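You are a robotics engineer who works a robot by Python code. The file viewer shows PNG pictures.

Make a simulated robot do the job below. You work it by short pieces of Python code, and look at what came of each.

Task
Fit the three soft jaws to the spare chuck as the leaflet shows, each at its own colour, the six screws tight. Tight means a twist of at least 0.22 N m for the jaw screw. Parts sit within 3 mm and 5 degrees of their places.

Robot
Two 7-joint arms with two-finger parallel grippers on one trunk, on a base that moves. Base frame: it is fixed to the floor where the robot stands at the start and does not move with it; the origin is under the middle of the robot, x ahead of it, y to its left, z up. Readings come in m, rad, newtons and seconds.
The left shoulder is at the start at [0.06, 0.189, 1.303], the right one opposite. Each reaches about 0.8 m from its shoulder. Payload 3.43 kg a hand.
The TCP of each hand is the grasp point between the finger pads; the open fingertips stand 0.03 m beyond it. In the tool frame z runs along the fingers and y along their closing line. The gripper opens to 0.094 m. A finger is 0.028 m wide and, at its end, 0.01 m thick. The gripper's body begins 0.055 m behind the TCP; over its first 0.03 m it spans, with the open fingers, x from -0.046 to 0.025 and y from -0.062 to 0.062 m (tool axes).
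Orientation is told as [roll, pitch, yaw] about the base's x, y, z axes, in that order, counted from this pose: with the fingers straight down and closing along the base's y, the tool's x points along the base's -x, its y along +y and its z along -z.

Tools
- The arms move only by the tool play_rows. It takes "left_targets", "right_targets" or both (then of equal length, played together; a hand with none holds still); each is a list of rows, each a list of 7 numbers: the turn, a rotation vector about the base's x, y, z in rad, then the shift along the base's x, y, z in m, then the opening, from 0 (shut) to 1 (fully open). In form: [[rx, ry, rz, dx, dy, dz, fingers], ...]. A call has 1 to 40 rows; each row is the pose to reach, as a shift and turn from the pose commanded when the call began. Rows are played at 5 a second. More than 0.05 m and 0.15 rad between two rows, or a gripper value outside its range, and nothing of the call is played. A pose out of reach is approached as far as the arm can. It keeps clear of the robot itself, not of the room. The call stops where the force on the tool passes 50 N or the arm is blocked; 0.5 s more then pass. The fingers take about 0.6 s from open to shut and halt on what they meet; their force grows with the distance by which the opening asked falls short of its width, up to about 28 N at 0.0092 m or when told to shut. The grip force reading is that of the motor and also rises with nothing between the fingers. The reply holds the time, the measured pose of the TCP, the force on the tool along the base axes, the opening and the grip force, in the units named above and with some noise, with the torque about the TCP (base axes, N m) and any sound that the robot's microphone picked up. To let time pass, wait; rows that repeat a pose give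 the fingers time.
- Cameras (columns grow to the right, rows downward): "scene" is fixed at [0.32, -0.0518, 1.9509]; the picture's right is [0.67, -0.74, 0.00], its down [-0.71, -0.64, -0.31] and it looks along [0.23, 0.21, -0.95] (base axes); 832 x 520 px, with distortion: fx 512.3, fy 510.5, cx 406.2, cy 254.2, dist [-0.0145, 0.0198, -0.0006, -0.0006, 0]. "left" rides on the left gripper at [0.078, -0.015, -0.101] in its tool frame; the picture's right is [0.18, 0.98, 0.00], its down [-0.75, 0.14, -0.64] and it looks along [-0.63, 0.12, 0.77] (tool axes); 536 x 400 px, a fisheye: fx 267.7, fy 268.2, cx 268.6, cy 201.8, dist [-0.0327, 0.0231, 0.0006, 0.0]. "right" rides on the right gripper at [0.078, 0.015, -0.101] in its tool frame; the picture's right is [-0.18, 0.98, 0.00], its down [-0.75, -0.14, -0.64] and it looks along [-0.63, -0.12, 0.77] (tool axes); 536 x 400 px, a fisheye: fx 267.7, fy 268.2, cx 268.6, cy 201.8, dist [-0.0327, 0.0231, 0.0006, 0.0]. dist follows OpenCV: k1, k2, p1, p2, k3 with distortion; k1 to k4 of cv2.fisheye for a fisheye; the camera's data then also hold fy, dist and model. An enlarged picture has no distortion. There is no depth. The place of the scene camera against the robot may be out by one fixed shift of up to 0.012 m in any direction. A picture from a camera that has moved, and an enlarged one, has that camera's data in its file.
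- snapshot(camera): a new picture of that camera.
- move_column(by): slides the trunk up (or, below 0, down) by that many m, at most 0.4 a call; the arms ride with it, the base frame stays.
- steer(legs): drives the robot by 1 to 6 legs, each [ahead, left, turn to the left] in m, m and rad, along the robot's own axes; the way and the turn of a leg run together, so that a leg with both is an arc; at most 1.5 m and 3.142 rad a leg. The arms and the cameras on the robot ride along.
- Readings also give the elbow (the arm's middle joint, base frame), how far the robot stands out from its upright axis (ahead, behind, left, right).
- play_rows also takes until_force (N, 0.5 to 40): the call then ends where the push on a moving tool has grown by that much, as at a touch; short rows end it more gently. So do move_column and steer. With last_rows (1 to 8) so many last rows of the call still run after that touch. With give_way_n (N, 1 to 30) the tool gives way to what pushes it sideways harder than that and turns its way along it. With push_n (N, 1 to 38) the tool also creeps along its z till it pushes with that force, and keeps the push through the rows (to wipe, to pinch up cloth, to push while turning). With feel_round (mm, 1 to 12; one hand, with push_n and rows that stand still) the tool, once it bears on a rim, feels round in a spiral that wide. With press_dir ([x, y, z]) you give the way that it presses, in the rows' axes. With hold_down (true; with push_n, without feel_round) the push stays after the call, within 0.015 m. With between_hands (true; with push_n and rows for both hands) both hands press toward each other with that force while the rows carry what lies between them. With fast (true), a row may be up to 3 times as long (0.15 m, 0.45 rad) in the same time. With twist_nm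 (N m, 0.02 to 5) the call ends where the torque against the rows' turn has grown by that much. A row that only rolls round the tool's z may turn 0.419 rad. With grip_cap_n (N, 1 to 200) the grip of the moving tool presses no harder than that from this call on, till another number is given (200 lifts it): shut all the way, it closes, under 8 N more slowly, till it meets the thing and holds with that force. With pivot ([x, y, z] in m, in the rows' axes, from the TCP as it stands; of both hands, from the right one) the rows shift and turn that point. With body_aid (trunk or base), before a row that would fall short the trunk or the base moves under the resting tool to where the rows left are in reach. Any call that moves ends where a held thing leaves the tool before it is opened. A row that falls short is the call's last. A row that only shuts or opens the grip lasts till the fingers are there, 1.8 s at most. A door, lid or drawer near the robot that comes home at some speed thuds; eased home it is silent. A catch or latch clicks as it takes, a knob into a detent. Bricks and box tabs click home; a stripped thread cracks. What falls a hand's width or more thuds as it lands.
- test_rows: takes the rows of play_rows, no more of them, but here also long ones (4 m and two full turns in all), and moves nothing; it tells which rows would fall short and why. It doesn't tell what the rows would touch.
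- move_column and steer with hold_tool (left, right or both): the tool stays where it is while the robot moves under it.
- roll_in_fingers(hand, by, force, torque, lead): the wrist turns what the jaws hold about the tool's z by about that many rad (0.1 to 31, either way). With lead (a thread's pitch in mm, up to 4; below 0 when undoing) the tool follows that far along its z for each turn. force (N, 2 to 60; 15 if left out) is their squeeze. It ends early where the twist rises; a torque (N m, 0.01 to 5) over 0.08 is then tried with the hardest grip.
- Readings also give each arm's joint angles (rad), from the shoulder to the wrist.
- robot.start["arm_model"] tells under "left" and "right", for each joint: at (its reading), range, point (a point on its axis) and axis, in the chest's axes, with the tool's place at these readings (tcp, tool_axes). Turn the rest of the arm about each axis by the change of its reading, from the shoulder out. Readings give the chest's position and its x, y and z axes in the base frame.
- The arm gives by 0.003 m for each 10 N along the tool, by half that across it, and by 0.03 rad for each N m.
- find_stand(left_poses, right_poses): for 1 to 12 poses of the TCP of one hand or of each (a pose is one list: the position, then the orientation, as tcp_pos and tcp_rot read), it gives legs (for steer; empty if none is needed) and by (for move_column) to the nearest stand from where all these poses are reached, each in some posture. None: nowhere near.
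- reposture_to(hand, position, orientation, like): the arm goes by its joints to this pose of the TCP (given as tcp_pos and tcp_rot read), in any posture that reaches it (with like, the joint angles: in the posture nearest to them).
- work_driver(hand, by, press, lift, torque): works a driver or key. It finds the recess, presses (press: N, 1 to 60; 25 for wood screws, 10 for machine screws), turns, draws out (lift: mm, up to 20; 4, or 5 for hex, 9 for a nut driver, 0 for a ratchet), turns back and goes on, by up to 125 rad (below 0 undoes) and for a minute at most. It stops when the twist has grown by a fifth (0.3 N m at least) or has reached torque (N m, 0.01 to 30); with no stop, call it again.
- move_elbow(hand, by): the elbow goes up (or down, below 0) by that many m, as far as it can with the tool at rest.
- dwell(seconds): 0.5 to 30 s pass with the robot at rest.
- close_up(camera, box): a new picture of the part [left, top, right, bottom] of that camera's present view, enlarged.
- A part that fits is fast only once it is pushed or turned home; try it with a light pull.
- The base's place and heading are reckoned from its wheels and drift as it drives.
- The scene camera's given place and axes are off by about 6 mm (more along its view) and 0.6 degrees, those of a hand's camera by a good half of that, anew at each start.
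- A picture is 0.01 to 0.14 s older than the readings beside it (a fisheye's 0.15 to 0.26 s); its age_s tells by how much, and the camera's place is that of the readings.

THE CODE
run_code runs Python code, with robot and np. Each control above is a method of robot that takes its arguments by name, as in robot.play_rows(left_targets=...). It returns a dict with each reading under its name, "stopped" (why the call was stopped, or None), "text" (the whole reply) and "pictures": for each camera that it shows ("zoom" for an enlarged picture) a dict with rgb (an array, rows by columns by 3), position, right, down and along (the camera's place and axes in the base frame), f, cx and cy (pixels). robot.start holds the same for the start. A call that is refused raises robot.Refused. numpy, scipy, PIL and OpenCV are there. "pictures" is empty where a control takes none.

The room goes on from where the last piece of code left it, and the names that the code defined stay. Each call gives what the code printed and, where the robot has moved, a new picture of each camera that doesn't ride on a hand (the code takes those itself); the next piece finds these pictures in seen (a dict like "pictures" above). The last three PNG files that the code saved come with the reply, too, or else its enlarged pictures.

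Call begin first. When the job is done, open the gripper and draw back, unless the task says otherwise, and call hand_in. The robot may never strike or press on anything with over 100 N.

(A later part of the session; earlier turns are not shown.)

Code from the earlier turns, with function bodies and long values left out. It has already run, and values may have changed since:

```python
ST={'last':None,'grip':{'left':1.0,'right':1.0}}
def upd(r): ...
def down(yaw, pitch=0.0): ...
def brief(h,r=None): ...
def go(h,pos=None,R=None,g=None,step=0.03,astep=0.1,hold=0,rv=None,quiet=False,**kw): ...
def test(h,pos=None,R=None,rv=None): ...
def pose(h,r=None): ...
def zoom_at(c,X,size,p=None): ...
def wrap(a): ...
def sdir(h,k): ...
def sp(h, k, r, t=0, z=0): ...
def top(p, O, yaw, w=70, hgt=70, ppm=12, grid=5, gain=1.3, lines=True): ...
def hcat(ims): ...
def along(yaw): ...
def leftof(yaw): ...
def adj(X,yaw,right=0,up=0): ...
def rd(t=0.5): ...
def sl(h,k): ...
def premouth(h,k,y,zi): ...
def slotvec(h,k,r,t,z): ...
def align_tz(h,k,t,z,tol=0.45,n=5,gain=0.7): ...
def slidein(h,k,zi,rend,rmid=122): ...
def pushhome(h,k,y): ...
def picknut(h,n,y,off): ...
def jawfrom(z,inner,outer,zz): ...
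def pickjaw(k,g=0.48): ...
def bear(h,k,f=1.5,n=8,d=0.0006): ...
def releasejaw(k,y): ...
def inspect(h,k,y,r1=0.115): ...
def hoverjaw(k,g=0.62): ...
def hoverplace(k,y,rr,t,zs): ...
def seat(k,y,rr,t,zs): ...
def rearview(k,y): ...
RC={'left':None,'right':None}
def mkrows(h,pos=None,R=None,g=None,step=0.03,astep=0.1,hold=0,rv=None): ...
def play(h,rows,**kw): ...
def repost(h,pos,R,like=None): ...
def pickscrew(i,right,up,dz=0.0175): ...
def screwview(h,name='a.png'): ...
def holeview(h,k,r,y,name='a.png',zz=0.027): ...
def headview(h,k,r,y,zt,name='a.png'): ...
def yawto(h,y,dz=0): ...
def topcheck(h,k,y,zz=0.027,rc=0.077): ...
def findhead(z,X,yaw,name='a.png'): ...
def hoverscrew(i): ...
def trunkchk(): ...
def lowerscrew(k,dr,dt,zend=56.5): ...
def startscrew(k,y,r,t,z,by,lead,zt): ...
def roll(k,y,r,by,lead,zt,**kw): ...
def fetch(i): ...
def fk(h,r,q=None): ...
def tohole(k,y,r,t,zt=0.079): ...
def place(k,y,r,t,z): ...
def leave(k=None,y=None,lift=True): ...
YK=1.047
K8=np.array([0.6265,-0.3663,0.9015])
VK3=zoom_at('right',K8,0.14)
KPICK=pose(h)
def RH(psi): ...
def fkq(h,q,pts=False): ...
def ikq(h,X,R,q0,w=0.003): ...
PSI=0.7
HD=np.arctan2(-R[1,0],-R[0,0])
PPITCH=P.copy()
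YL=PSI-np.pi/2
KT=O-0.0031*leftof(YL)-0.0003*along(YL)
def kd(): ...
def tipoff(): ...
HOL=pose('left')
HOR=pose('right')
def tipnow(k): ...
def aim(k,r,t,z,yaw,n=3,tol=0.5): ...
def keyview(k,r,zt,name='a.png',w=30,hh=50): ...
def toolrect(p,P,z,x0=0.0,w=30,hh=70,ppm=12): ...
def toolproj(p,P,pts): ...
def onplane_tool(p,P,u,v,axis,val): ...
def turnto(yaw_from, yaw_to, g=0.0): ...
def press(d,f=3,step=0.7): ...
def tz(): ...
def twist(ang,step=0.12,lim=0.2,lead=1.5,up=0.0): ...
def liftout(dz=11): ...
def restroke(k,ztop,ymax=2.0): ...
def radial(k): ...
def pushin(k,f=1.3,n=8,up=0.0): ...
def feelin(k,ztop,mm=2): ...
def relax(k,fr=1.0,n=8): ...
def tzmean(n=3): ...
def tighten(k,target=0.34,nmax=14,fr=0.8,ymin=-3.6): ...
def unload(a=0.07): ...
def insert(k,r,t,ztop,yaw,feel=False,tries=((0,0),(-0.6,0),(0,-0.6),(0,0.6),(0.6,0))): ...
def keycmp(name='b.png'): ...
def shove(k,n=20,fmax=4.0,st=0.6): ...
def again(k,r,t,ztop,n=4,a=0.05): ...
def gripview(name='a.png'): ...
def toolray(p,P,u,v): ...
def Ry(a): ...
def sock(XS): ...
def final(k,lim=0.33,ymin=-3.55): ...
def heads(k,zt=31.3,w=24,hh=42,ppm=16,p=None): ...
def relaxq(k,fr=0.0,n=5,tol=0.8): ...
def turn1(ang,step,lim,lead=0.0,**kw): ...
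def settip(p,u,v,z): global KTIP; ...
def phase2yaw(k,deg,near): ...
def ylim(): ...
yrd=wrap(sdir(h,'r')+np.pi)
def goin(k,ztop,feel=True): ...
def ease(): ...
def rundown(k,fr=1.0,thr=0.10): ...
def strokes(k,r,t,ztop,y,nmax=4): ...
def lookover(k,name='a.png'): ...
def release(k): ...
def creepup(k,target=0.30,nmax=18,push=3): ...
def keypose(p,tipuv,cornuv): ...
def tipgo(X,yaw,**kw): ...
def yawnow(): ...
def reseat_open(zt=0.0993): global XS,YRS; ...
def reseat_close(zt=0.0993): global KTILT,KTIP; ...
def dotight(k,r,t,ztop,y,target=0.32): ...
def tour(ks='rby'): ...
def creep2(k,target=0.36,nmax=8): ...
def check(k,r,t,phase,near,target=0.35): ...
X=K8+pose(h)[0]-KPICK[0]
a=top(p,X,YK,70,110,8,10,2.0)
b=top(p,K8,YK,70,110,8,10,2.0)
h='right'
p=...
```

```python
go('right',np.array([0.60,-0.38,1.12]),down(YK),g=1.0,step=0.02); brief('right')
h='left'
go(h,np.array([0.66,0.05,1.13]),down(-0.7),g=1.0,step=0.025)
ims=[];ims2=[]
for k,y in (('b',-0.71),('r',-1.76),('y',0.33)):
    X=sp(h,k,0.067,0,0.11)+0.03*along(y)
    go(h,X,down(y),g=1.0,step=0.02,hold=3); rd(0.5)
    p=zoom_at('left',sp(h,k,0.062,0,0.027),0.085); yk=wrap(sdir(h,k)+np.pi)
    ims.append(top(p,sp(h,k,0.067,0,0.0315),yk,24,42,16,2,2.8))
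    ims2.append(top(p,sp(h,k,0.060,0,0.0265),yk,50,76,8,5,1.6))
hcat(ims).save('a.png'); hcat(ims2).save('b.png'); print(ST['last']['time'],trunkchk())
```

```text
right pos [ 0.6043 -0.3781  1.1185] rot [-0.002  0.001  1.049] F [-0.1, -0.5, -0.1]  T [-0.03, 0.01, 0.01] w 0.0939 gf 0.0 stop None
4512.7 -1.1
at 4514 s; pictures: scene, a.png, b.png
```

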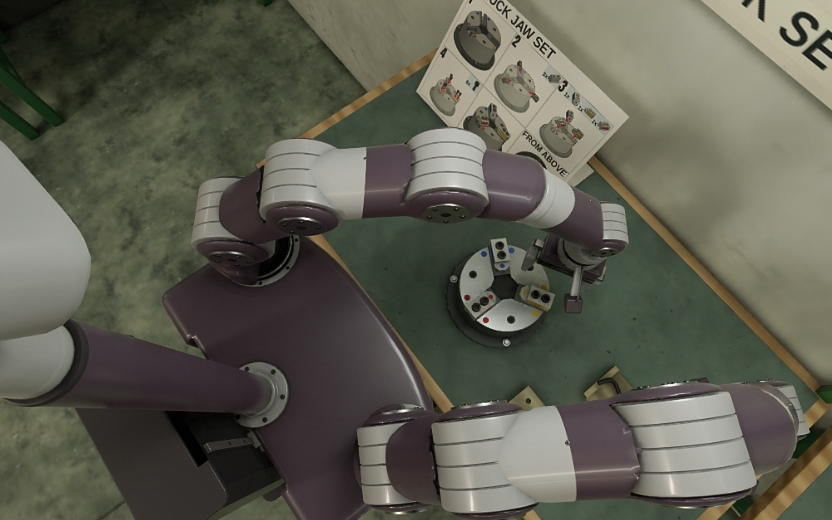

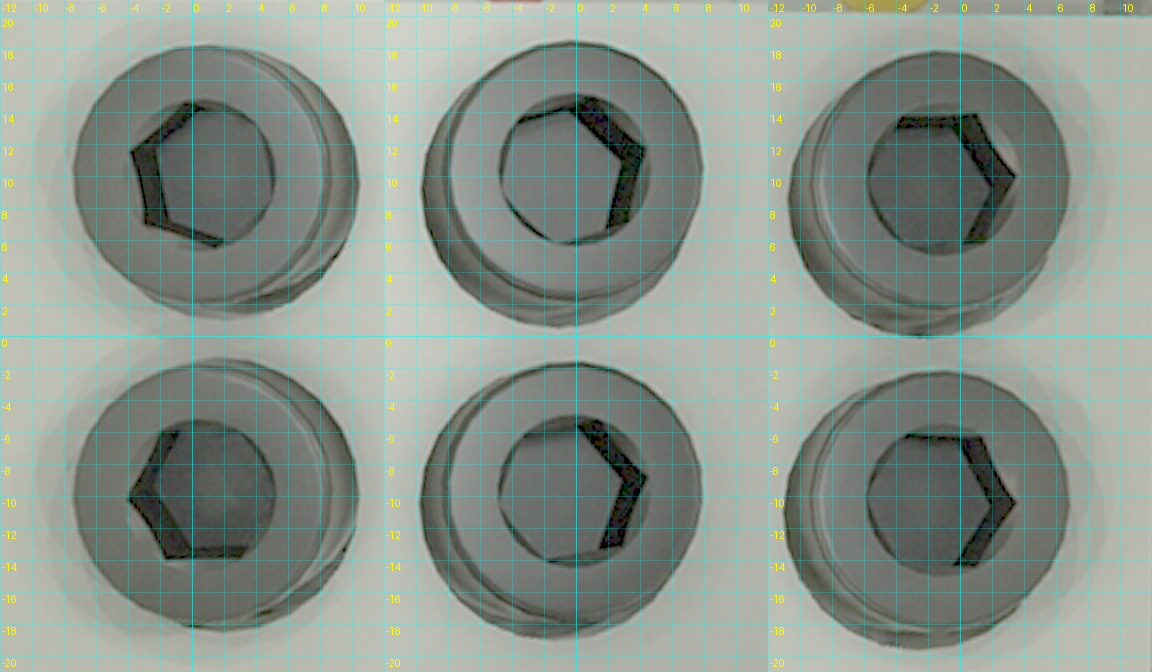

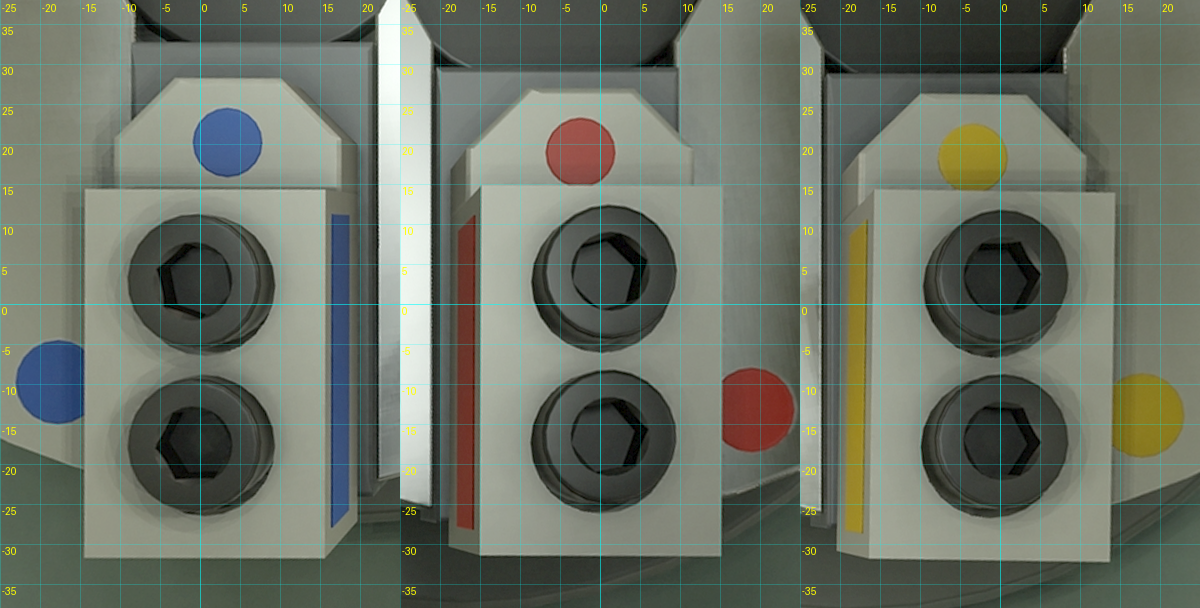

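```python
h='left'
KTILT=0.0
def headpose(k,r,t,z,y,off):
    return sp('left',k,(r+off)/1e3,t/1e3,z/1e3)
y=yrd+0.06
go(h,sp(h,'r',0.052,0,0.11),down(y),g=0.26,step=0.02)
go(h,sp(h,'r',0.0515,0,0.068),down(y),g=0.26,step=0.005,hold=3); rd(0.5); sl(h,'r')
p=zoom_at('left',sp(h,'r',0.058,0,0.031),0.06)
a=top(p,sp(h,'r',0.057,0,0.0313),yrd,44,44,12,2,2.0); b=top(p,sp(h,'r',0.057,0,0.038),yrd,44,44,12,2,2.0); hcat([a,b]).save('a.png')
```

```text
rtz [50.21  0.3  67.1 ] rot mrad [-4.8  5.  56.1] F [-0.09 -0.15  0.23] T [ 0.002  0.01  -0.02 ] w 0.0242
at 4525 s; pictures: scene, a.png
```

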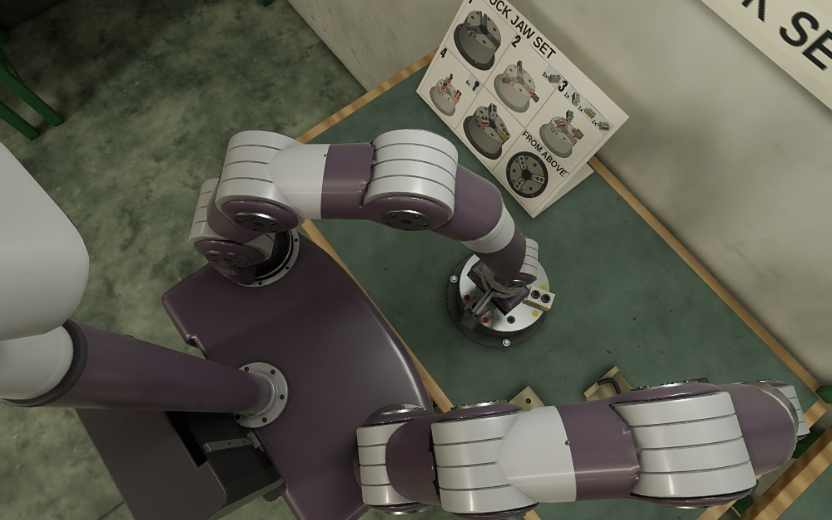

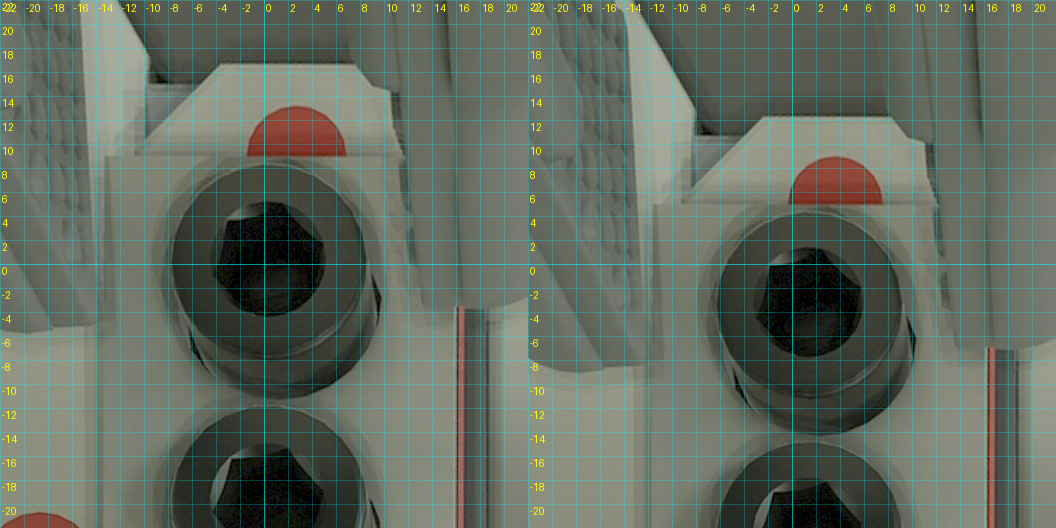

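```python
h='left'
def nip(k,r,t,steps,target):
    rows=[[0,0,0,0,0,-0.0007*i,0.26] for i in range(1,21)]
    rr=play('left',rows,until_force=3); rd(0.5); sl('left',k); print(rr['stopped'] is not None)
    if not rr['stopped']: return None
    play('left',[[0,0,0,0,0,0.0006,0.26]]*3); sl('left',k)
    rr=play('left',[[0,0,0,0,0,0,0.0]]*5,grip_cap_n=200); sl('left',k); print('gf',rr['left_grip_force'])
    if not 0.0145<rr['left_gripper_width']<0.0165: return None
    H=sp('left',k,r/1e3,t/1e3,0.029); y0=yawnow(); hist=[]
    for st in steps:
        piv=H-pose('left')[0]; piv[2]=0
        rows=[[0,0,-st/2,0,0,0,0.0]]+[[0,0,-st,0,0,0,0.0]]*2
        rr=upd(robot.play_rows(left_targets=rows,pivot=[float(x) for x in piv])); RC['left']=None
        L=ST['last']; F=np.array(L.get('left_mean force',L['left_wrist_force'])); T=np.array(L['left_wrist_torque'])
        th=T[2]-np.cross(piv,F)[2]
        print('turn %.1f deg  T about head %.2f'%(np.degrees(y0-yawnow()),th),'F',F,'w',L['left_gripper_width']); hist.append(th)
        if len(hist)>1 and min(hist[-2:])>=target: break
    return hist
hist=nip('r',56.6,-0.3,[0.035]*8,0.38)
rr=play('left',[[0,0,0,0,0,0,0.26]]*3)
go(h,pose(h)[0]+np.array([0,0,0.014]),pose(h)[1],g=0.26,step=0.005,hold=2); RC['left']=None
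go(h,sp(h,'r',0.060,0,0.078),down(yrd),g=0.6,step=0.005,hold=3); rd(0.5)
im,p=heads('r',31.3); im.save('a.png')
```

```text
rtz [50.12 -0.84 57.25] rot mrad [-4.8  5.  56.1] F [ 0.2   0.12 -0.04] T [-0.006  0.022  0.01 ] w 0.0242 
True
rtz [50.12 -0.84 57.25] rot mrad [-4.8  5.  56.1] F [-0.04  0.02 -0.28] T [-0.022 -0.006  0.01 ] w 0.0242 
rtz [50.26  0.57 57.67] rot mrad [-6.5  7.  55.1] F [-0.15  1.6   3.42] T [ 0.034 -0.037 -0.1  ] w 0.0149 
gf 28.0
turn 2.1 deg  T about head -0.16 F [-1.   7.  13.6] w 0.0149
turn 4.0 deg  T about head -0.02 F [0.1 2.9 5. ] w 0.0147
turn 5.9 deg  T about head 0.03 F [ 2.8  4.2 -0.3] w 0.0144
turn 8.1 deg  T about head -0.15 F [-0.1  4.6 11.9] w 0.0143
turn 10.3 deg  T about head -0.15 F [ 0.6 -2.4 -5.6] w 0.0136
turn 11.8 deg  T about head 0.02 F [2.3 2.8 4.7] w 0.0139
turn 13.9 deg  T about head 0.05 F [0.9 1.2 6.1] w 0.0142
turn 15.8 deg  T about head 0.17 F [0.7 0.8 3.9] w 0.0142
at 4556 s; pictures: scene, a.png
```

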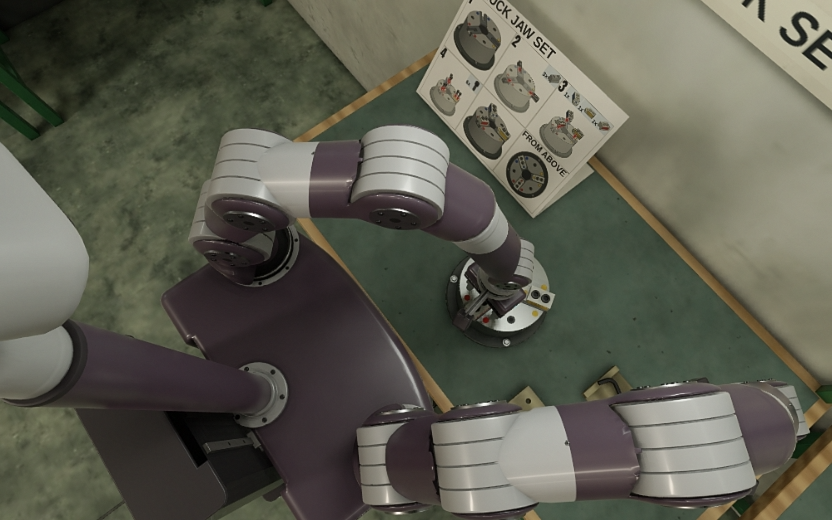

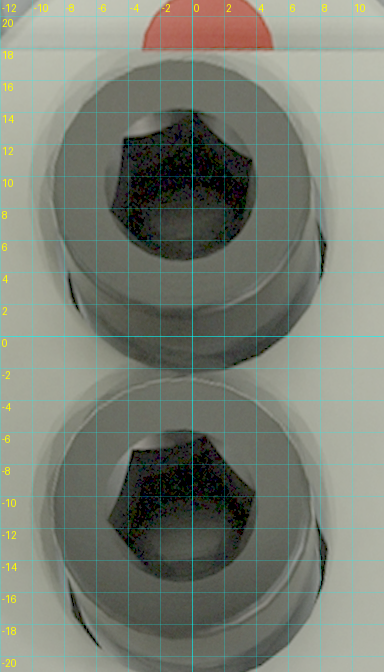

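```python
go('left',pose('left')[0]+np.array([0,0,0.08]),down(yrd),g=0.9,step=0.02)
go('left',np.array([0.66,0.32,1.165]),down(YL),g=0.35,step=0.025); brief('left')
h='right'
KG=K8-0.0004*along(YK)-0.0001*leftof(YK)
go(h,np.array([KG[0],KG[1],0.975]),down(YK),g=0.24,step=0.02)
go(h,np.array([KG[0],KG[1],0.94]),down(YK),g=0.24,step=0.005,hold=1)
r=go(h,np.array([KG[0],KG[1],0.9190]),down(YK),step=0.003,hold=3,until_force=3)
brief(h); print((pose(h)[0]-KPICK[0])*1e3, trunkchk())
p=zoom_at('right',K8,0.10); top(p,K8,YK,70,90,8,10,2.0).save('b.png')
```

```text
left pos [0.6622 0.319  1.1654] rot [ 0.001 -0.001 -0.869] F [0.8, 0.2, 0.2]  T [-0.02, -0.02, 0.01] w 0.0336 gf 0.1 stop None
right pos [ 0.6287 -0.3642  0.9165] rot [0.    0.004 1.049] F [0.0, 0.1, 0.9] [-0.28, 0.24, -0.31] T [0.0, 0.0, 0.0] w 0.0228 gf 0.1 stop None
[1.6073 0.7276 0.127 ] -2.3
at 4575 s; pictures: scene, b.png
```

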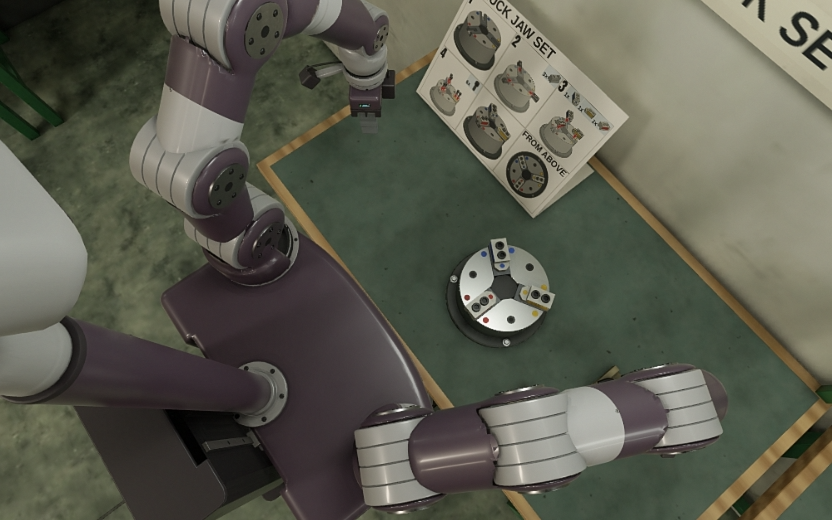

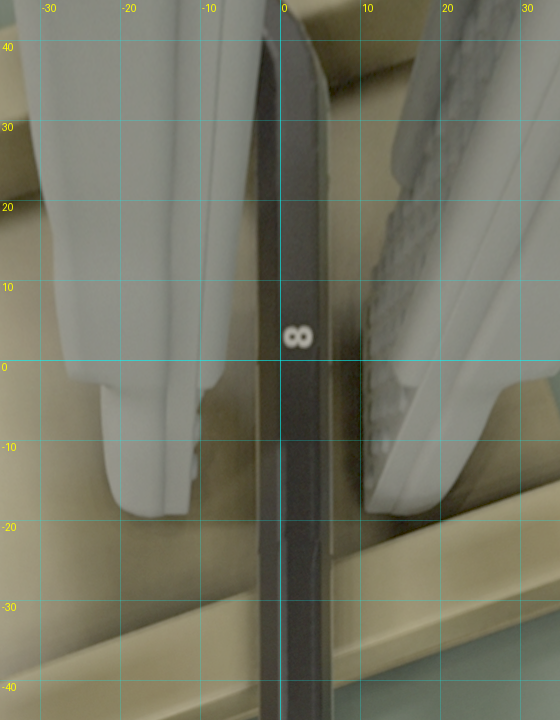

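```python
h='right'
KPICK2=pose(h)
r=play(h,[[0,0,0,0,0,0,0.0]]*4,grip_cap_n=200); brief(h)
P0=pose(h)[0]
go(h,P0+np.array([0,0,0.03]),down(YK),g=0.0,step=0.006,hold=2); brief(h)
X=K8+pose(h)[0]-P0
p=zoom_at('right',X,0.12); top(p,X,YK,70,110,6,10,2.0).save('b.png')
assert 0.007<ST['last']['right_gripper_width']<0.0095
go(h,np.array([0.61,-0.30,1.085]),down(YK),g=0.0,step=0.02)
r=upd(robot.move_column(by=1.388-ST['last']['chest position'][2])); RC['left']=None; RC['right']=None
go(h,PPITCH,down(HD),g=0.0); print(ST['last']['right_joint angles'])
go(h,PPITCH+0.12*along(HD)+np.array([0,0,0.06]),RH(HD),g=0.0,astep=0.07,hold=2); print(ST['last']['right_joint angles'])
go('left',np.array([0.66,0.32,1.26]),down(YL),g=0.24)
go(h,np.array([0.76,-0.10,1.24]),RH(0.05),g=0.0,step=0.025)
go(h,np.array([0.72,0.06,1.21]),RH(0.45),g=0.0,step=0.025)
go(h,HOR[0],HOR[1],g=0.0,step=0.02,hold=3); brief(h); print((pose(h)[0]-HOR[0])*1e3,ST['last']['right_joint angles'],ST['last']['chest position'])
h='left'
go(h,HOL[0]+np.array([0,0,0.05]),down(YL),g=0.24,step=0.02,hold=3); rd(0.5)
p=zoom_at('left',KT+np.array([0,0,-0.02])-0.01*along(YL),0.08); top(p,KT,YL,40,80,10,5,2.5).save('a.png')
```

```text
right pos [ 0.6284 -0.3643  0.9166] rot [0.    0.004 1.049] F [-0.2, 0.5, 0.3] [-0.16, 0.18, 0.26] T [0.01, -0.02, 0.0] w 0.0077 gf 28.4 stop None
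right pos [ 0.6289 -0.3644  0.9481] rot [0.008 0.002 1.04 ] F [0.2, -0.3, -0.7] [0.1, -0.01, 0.05] T [0.0, -0.01, 0.02] w 0.0077 gf 27.9 stop None
[0.354, 0.436, 0.483, 1.672, -0.002, 0.552, -0.003]
[0.361, 0.478, 1.016, 1.527, -0.009, -1.454, 0.003]
right pos [0.6815 0.1443 1.1577] rot [ 2.186 -1.568 -1.496] F [0.2, 0.1, -0.1] [0.24, 0.19, -0.04] T [0.01, 0.01, -0.01] w 0.0077 gf 27.5 stop None
[ 0.1204  2.6271 -0.7824] [-0.621, 0.702, 1.136, 1.377, -0.269, -1.644, -0.017] [0.2618, 0.1046, 1.3835]
at 4615 s; pictures: scene, b.png, a.png
```

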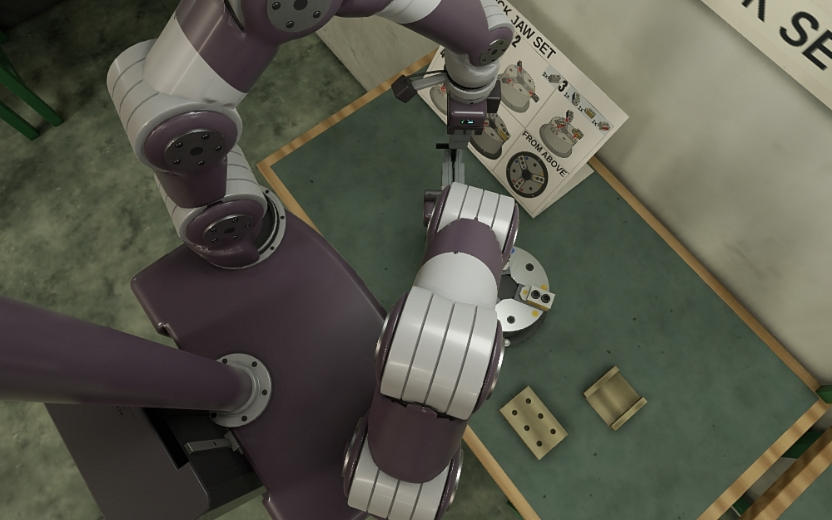

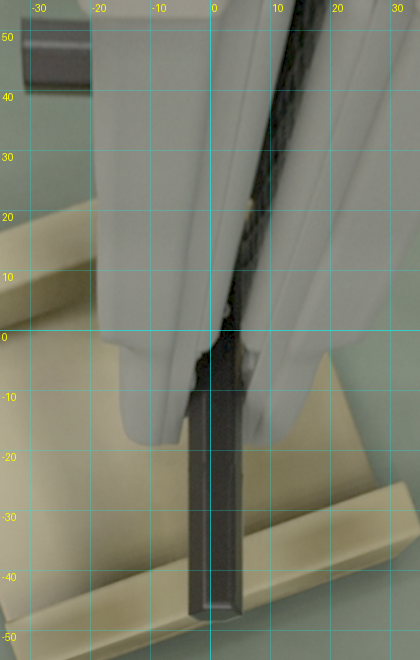

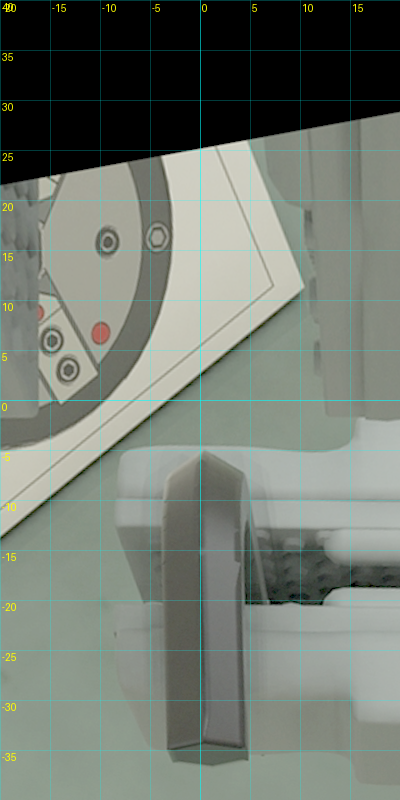

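```python
h='left'
KT_old=KT.copy(); KT=KT_old-0.002*along(YL)-0.0003*leftof(YL); KT[2]=1.2052
G=KT+0.0002*leftof(YL)-0.0003*along(YL)+np.array([0,0,0.0055])
go(h,G+np.array([0,0,0.035]),down(YL),g=0.22,step=0.01,hold=1)
go(h,G,down(YL),step=0.004,hold=3,until_force=3); brief(h)
for pre in (None,0.003*along(YL),-0.003*along(YL),0.003*along(YL)):
    if pre is not None:
        go(h,G+pre,down(YL),step=0.002,hold=1); go(h,G,down(YL),step=0.0015,hold=3)
    t=tipoff(); print(np.round(t,2))
    if -1.3<t[0]<0.5 and -1.5<t[1]<0.6 and abs(t[2])<1.2: break
p=gripview('a.png')
```

```text
left pos [0.6918 0.1543 1.2101] rot [-0.002  0.003 -0.875] F [1.0, -0.3, 0.8] [0.1, 0.24, 0.02] T [0.04, -0.02, -0.04] w 0.0208 gf 0.1 stop None
along -1.22 left 0.31 z 5.27 right x in left frame [-0.0004  0.0059  1.    ]
[-1.22 -1.26  0.31]
at 4625 s; pictures: scene, a.png
```

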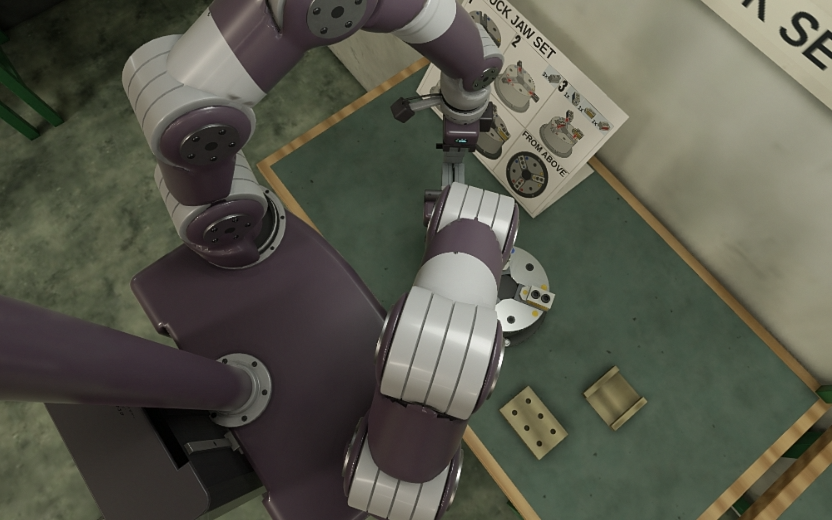

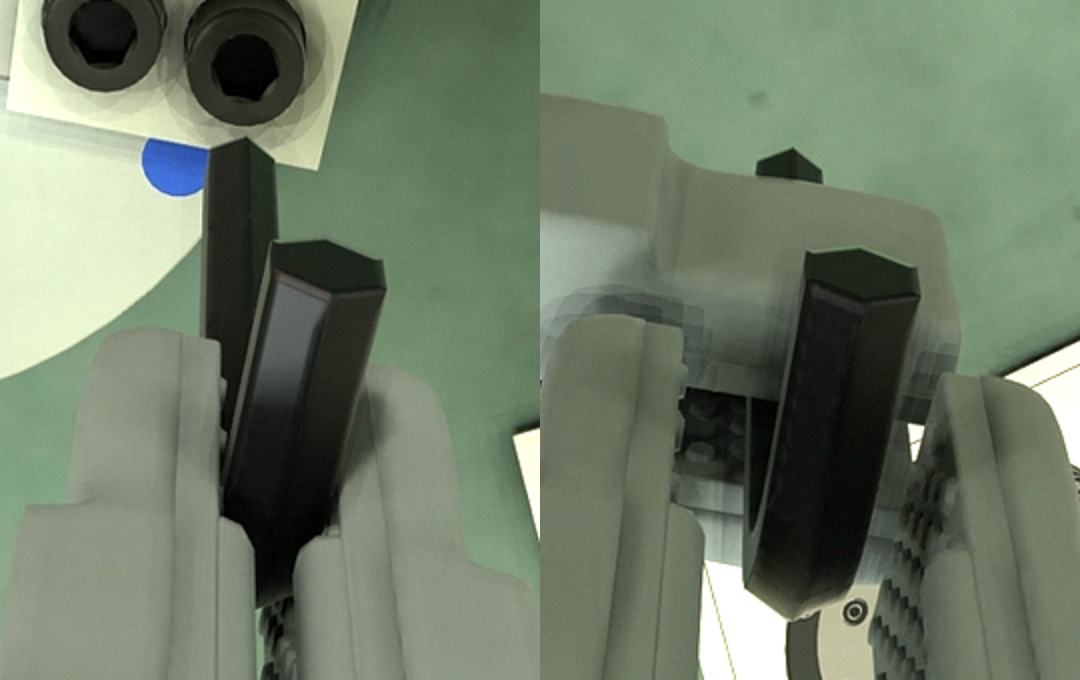

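```python
h='left'
r=play(h,[[0,0,0,0,0,0,0.0]]*5,grip_cap_n=200); brief(h); brief('right')
assert r['left_grip_force']>25 and 0.007<r['left_gripper_width']<0.009
HOL2=pose('left'); HOR2=pose('right')
r=play('right',[[0,0,0,0,0,0,0.33]]*4)
go('right',pose('right')[0]-0.05*along(PSI),RH(PSI),g=0.33,step=0.008,hold=1)
go('left',np.array([0.68,0.28,1.21]),down(YL),g=0.0,step=0.02)
go('right',np.array([0.72,0.04,1.22]),RH(0.45),step=0.025)
go('right',np.array([0.76,-0.10,1.24]),RH(0.05),step=0.025)
go('right',PPITCH+0.12*along(HD)+np.array([0,0,0.06]),RH(HD),step=0.025)
KTILT=0.0; KTIP=np.array([-0.0012,0.0,0.0998])
tipgo(sp(h,'r',0.067,0,0.11),YL,step=0.025)
tipgo(sp(h,'r',0.067,0,0.06),YL,step=0.01)
p=lookover('r'); print(ST['last']['time'])
```

```text
left pos [0.6917 0.154  1.2102] rot [ 0.003  0.    -0.87 ] F [0.7, 1.5, -0.4] [1.35, 0.59, -0.06] T [0.07, -0.05, 0.06] w 0.0075 gf 28.5 stop None
right pos [0.68   0.1432 1.1579] rot [ 1.831 -1.566 -1.144] F [-2.1, -1.1, -0.8] [-1.14, -0.44, 0.01] T [0.03, 0.02, -0.03] w 0.0077 gf 27.4 stop None
4657.0
at 4659 s; pictures: scene, a.png, b.png
```

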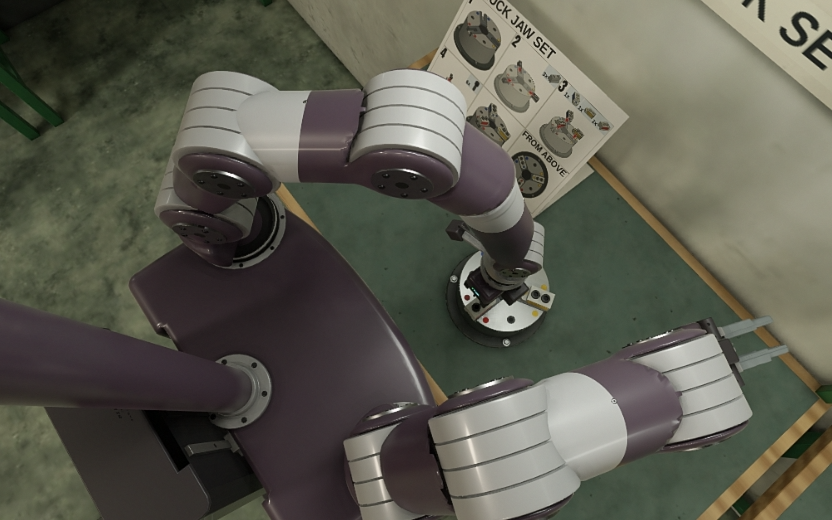

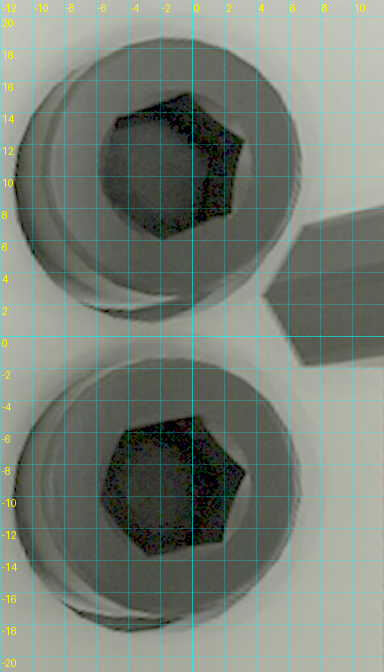

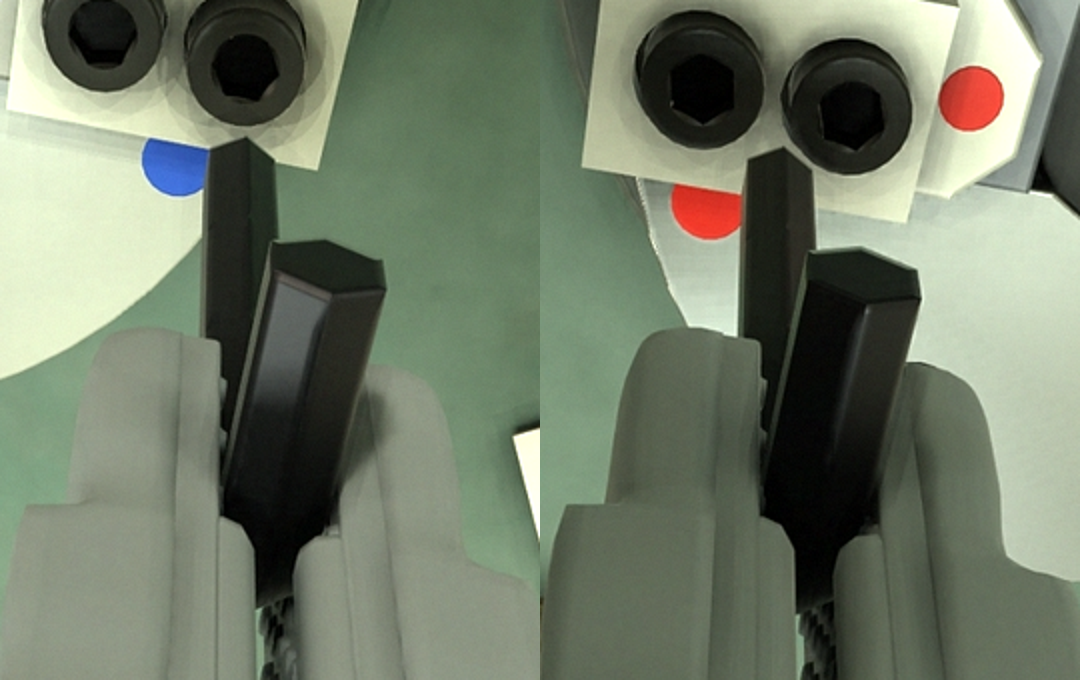

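```python
h='left'
settip(p,783,146,99.8); KTIP[0]-=0.0005
y=phase2yaw('r',20,-1.4); print(y)
turnto(yawnow(),y)
aim('r',56.6,0.4,34.0,y)
p=keyview('r',57,31.0,'a.png',26,30)
```

```text
KTIP [-0.7631 -0.3367 99.8   ]
-1.4124337886954126
tip rtz [55.54 -0.4  33.23] lean mrad [ 1.3 -2.9] yaw -1.406 F [0.32, 0.44, 0.09] T [0.0, -0.02, 0.0] w 0.0075 gf 27.9 trunk 2.4
at 4673 s; pictures: scene, a.png
```

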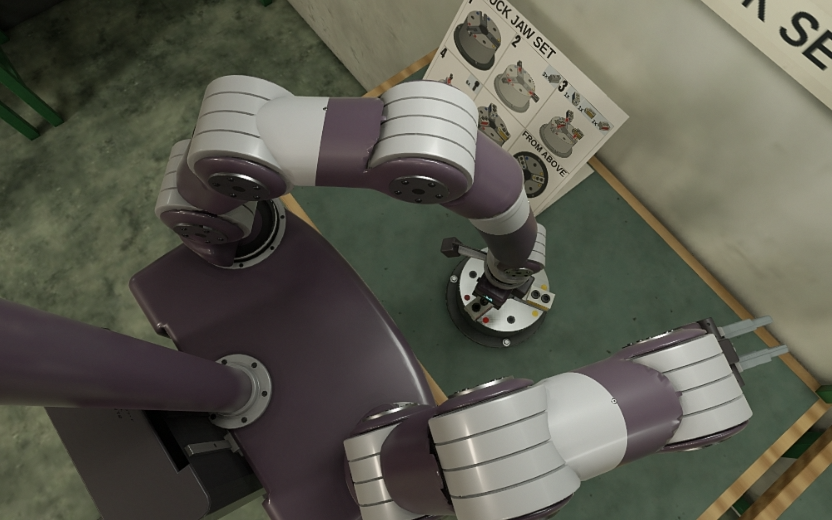

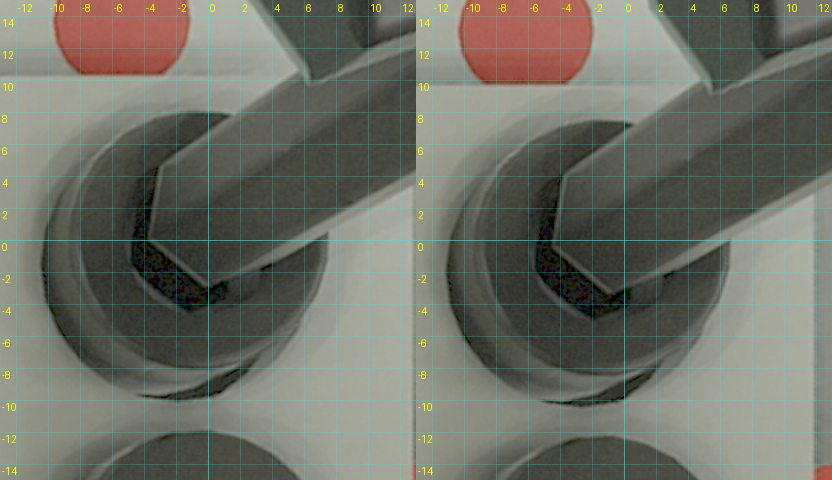

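```python
play('left',[[0,0,0,*slotvec('left','r',0.9,0.3,-0.3),0.0]]*3); rd(0.5); tipnow('r')
s=goin('r',31.0,feel=True)
if s is not None:
    relaxq('r'); tipnow('r')
gripview('b.png')
```

```text
tip rtz [56.85  0.86 33.27] lean mrad [ 0.2 -1.3] yaw -1.406 F [0.04, 0.01, 0.03] T [0.0, 0.02, 0.02] w 0.0075 gf 27.8 trunk 2.4
tip rtz [56.49  0.04 25.9 ] lean mrad [-0.   0.8] yaw -1.405 F [-0.28, 1.41, 0.03] T [0.11, -0.01, -0.03] w 0.0075 gf 27.7 trunk -0.6
  IN
tip rtz [56.23  0.2  25.69] lean mrad [ 2.6 -4.6] yaw -1.406 F [-0.05, -0.66, 2.75] T [0.05, -0.03, 0.0] w 0.0075 gf 28.4 trunk -0.6
at 4688 s; pictures: scene, b.png
```

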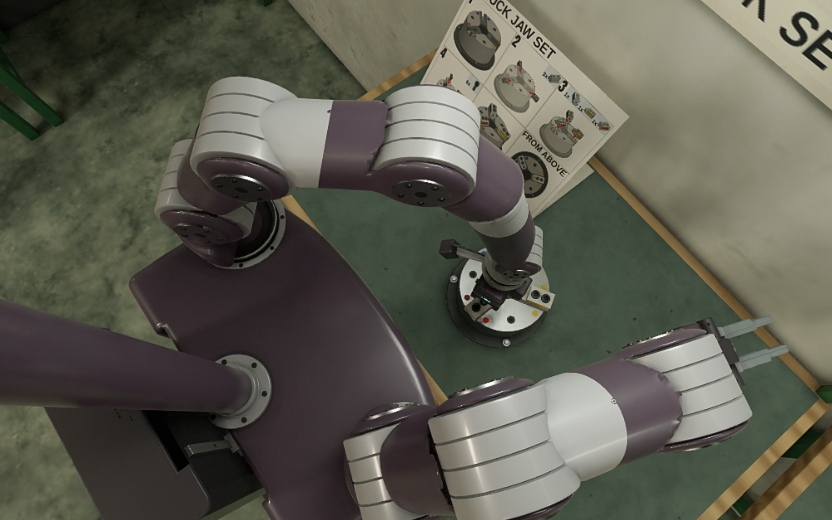

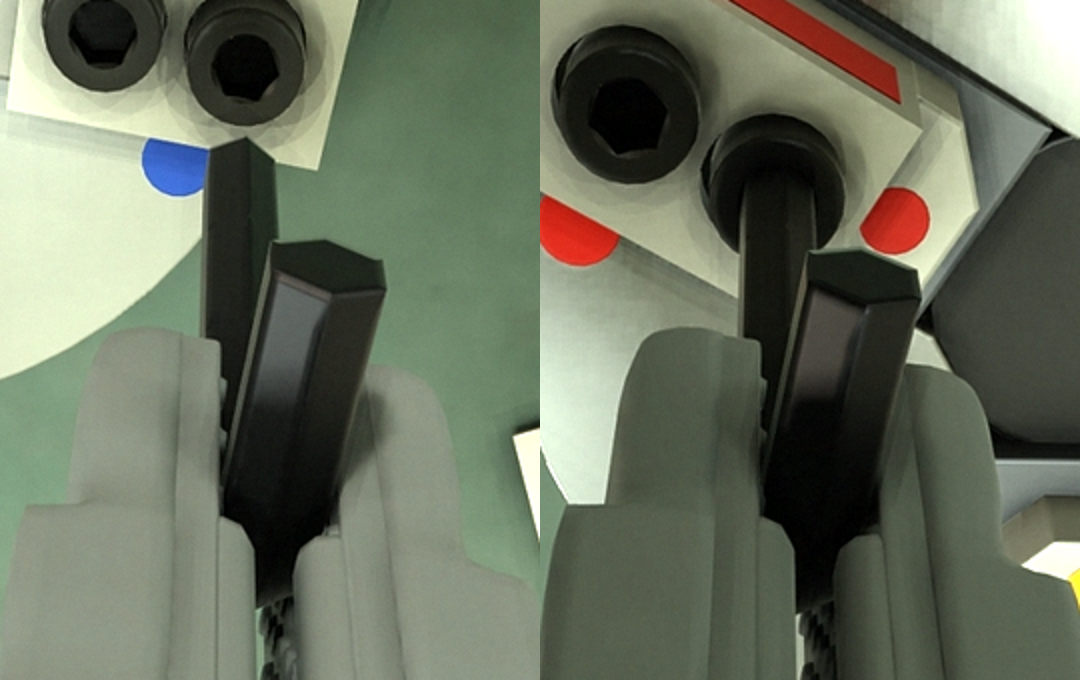

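```python
print(creep2('r',0.40,nmax=7))
release('r'); p=lookover('r')
```

```text
yaw -1.53 turned 0.13 Tz 0.00->0.24 F [0.5, -4.2, -4.4] w 0.0076 z 24.6   
yaw -1.61 turned 0.07 Tz 0.27->0.34 F [0.7, 0.5, 6.8] w 0.0077 z 24.5   
yaw -1.69 turned 0.08 Tz 0.29->0.36 F [1.2, -3.1, -7.8] w 0.0078 z 24.5   
yaw -1.77 turned 0.08 Tz 0.34->0.34 F [-1.9, 2.1, 4.4] w 0.0079 z 22.0   
yaw -1.84 turned 0.07 Tz 0.34->0.45 F [-1.1, 0.4, 5.3] w 0.0085 z 21.6   
(True, [(0.24, 0.26), (0.34, 0.29), (0.36, 0.29), (0.34, 0.35), (0.45, 0.42)])
tip rtz [56.63 -0.05 21.31] lean mrad [-5.8  3. ] yaw -1.745 F [0.39, 0.62, 7.63] T [0.1, 0.06, 0.01] w 0.0078 gf 27.9 trunk 0.4
at 4730 s; pictures: scene, a.png, b.png
```

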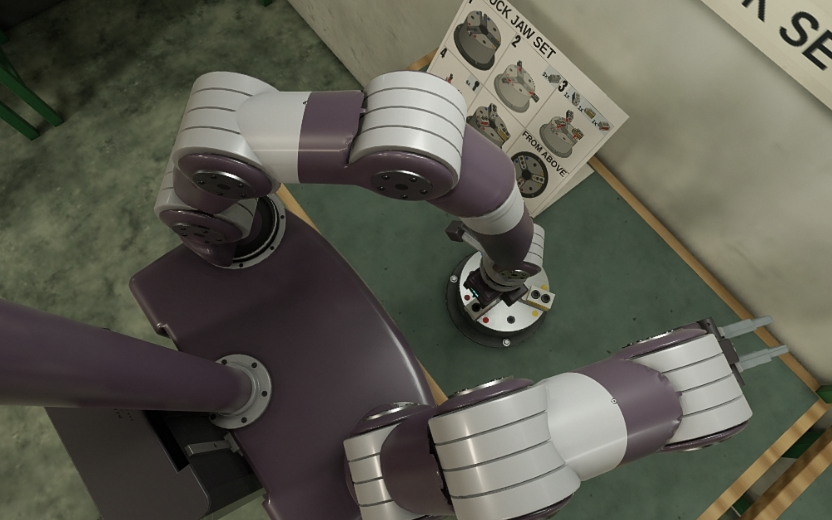

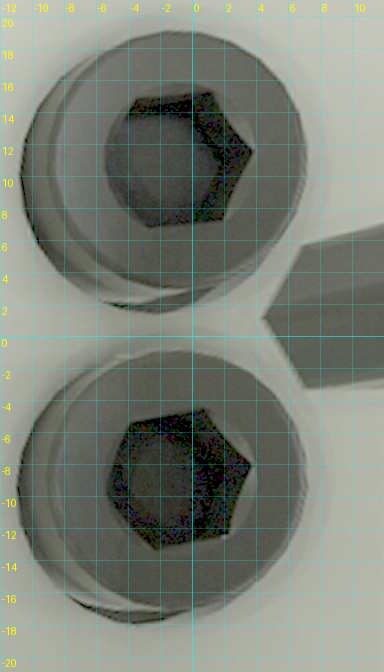

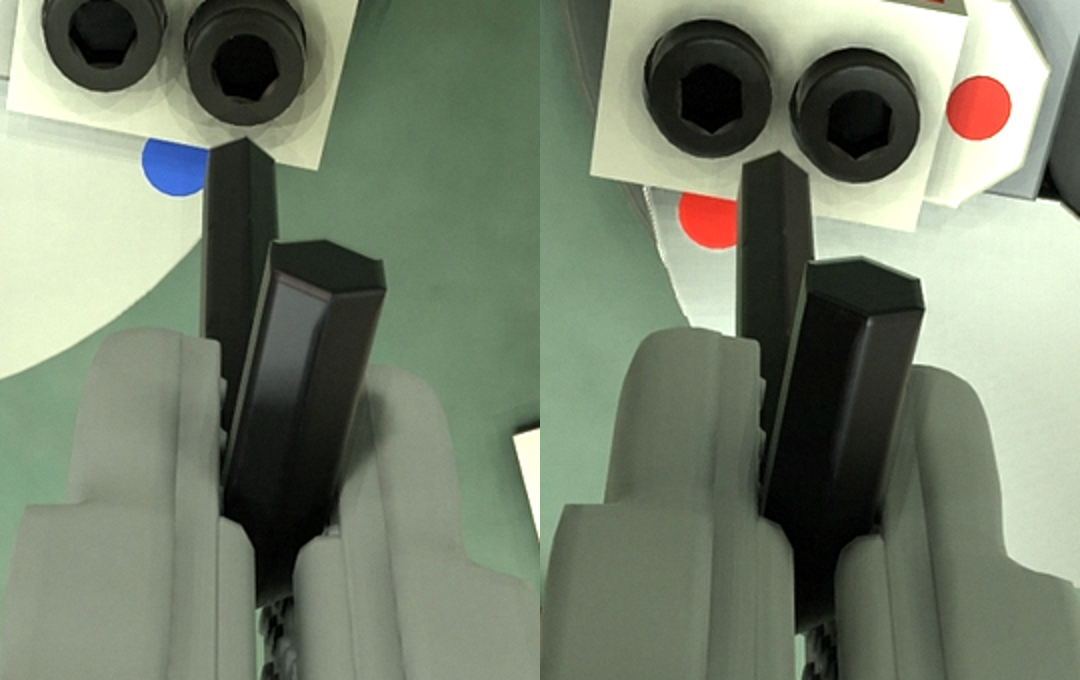

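```python
settip(p,778,151,96.8); KTIP[0]-=0.0005
y=phase2yaw('r',11,yawnow()); print(y,yawnow(),ylim())
turnto(yawnow(),y); aim('r',76.0,0.3,34,y); rd(0.5); p=keyview('r',76.0,31.0,'a.png',26,30)
```

```text
KTIP [-0.302 -1.049 96.8  ]
-1.5695134213749022 -1.766529374544302 (np.float64(-3.891529374544302), np.float64(1.9084706254556978))
tip rtz [75.63 -0.21 34.02] lean mrad [-0.9 -2. ] yaw -1.575 F [0.01, -0.29, 0.38] T [0.01, 0.01, -0.03] w 0.0078 gf 27.9 trunk -0.5
at 4746 s; pictures: scene, a.png
```

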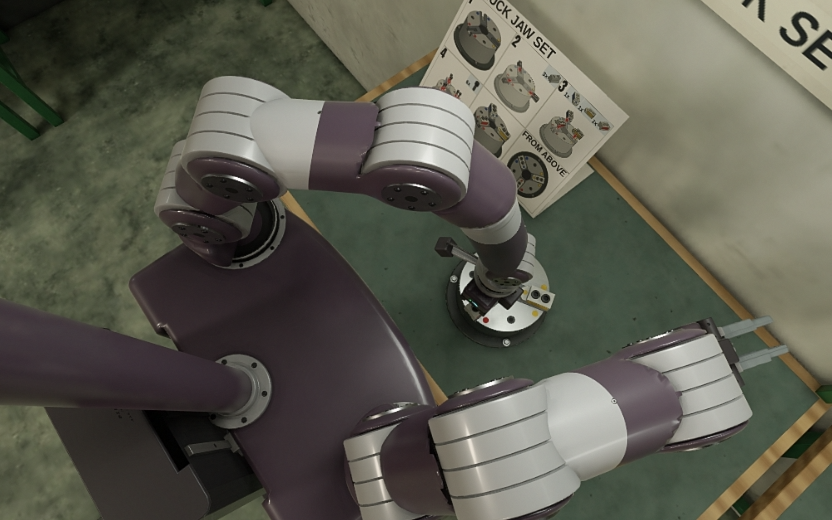

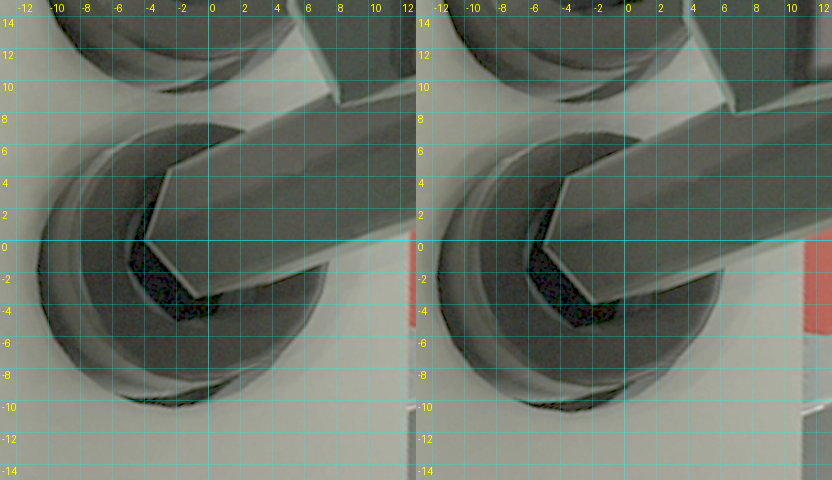

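```python
play('left',[[0,0,0,*slotvec('left','r',1.0,-0.1,-0.3),0.0]]*3); rd(0.5); tipnow('r')
s=goin('r',31.0,feel=True)
if s is not None:
    relaxq('r'); tipnow('r'); y_in=yawnow()
    for i in range(3):
        turn1(0.13 if i==0 else 0.08,0.04,1.0,push_n=3); rd(0.5); t=tzmean(2); print('  held',round(t,2))
        if t>=0.35: break
        Fr,Ft=radial('r')
        if np.hypot(Fr,Ft)>2.5: relaxq('r',0.0,n=2)
    print('hand turn deg',np.degrees(y_in-yawnow()))
    release('r'); p=lookover('r')
```

```text
tip rtz [75.63 -0.21 34.02] lean mrad [-0.9 -2. ] yaw -1.575 F [0.01, -0.26, 0.03] T [0.01, 0.04, 0.0] w 0.0078 gf 27.7 trunk -0.5
tip rtz [76.99 -0.37 24.91] lean mrad [-3.7  0.7] yaw -1.576 F [-0.93, 0.78, 1.16] T [0.09, 0.15, 0.03] w 0.0078 gf 27.8 trunk -0.5
  IN
tip rtz [77.07  0.13 25.03] lean mrad [-1.4  0. ] yaw -1.577 F [-0.3, 0.17, 0.15] T [-0.01, -0.01, 0.0] w 0.0078 gf 28.3 trunk -0.5
yaw -1.70 turned 0.12 Tz 0.00->0.27 F [-0.5, 1.9, 8.0] w 0.0079 z 20.4   
  held 0.21
yaw -1.77 turned 0.08 Tz 0.19->0.33 F [1.2, -1.2, -10.2] w 0.0081 z 20.7   
  held 0.3
yaw -1.85 turned 0.08 Tz 0.28->0.29 F [0.1, 2.3, 11.8] w 0.0079 z 22.9   
  held 0.28
hand turn deg 15.795688874253042
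tip rtz [77.05 -0.36 26.08] lean mrad [2.5 1.2] yaw -1.780 F [-0.28, 0.61, 0.47] T [0.02, 0.02, 0.01] w 0.0076 gf 27.6 trunk -0.5
at 4784 s; pictures: scene, a.png, b.png
```

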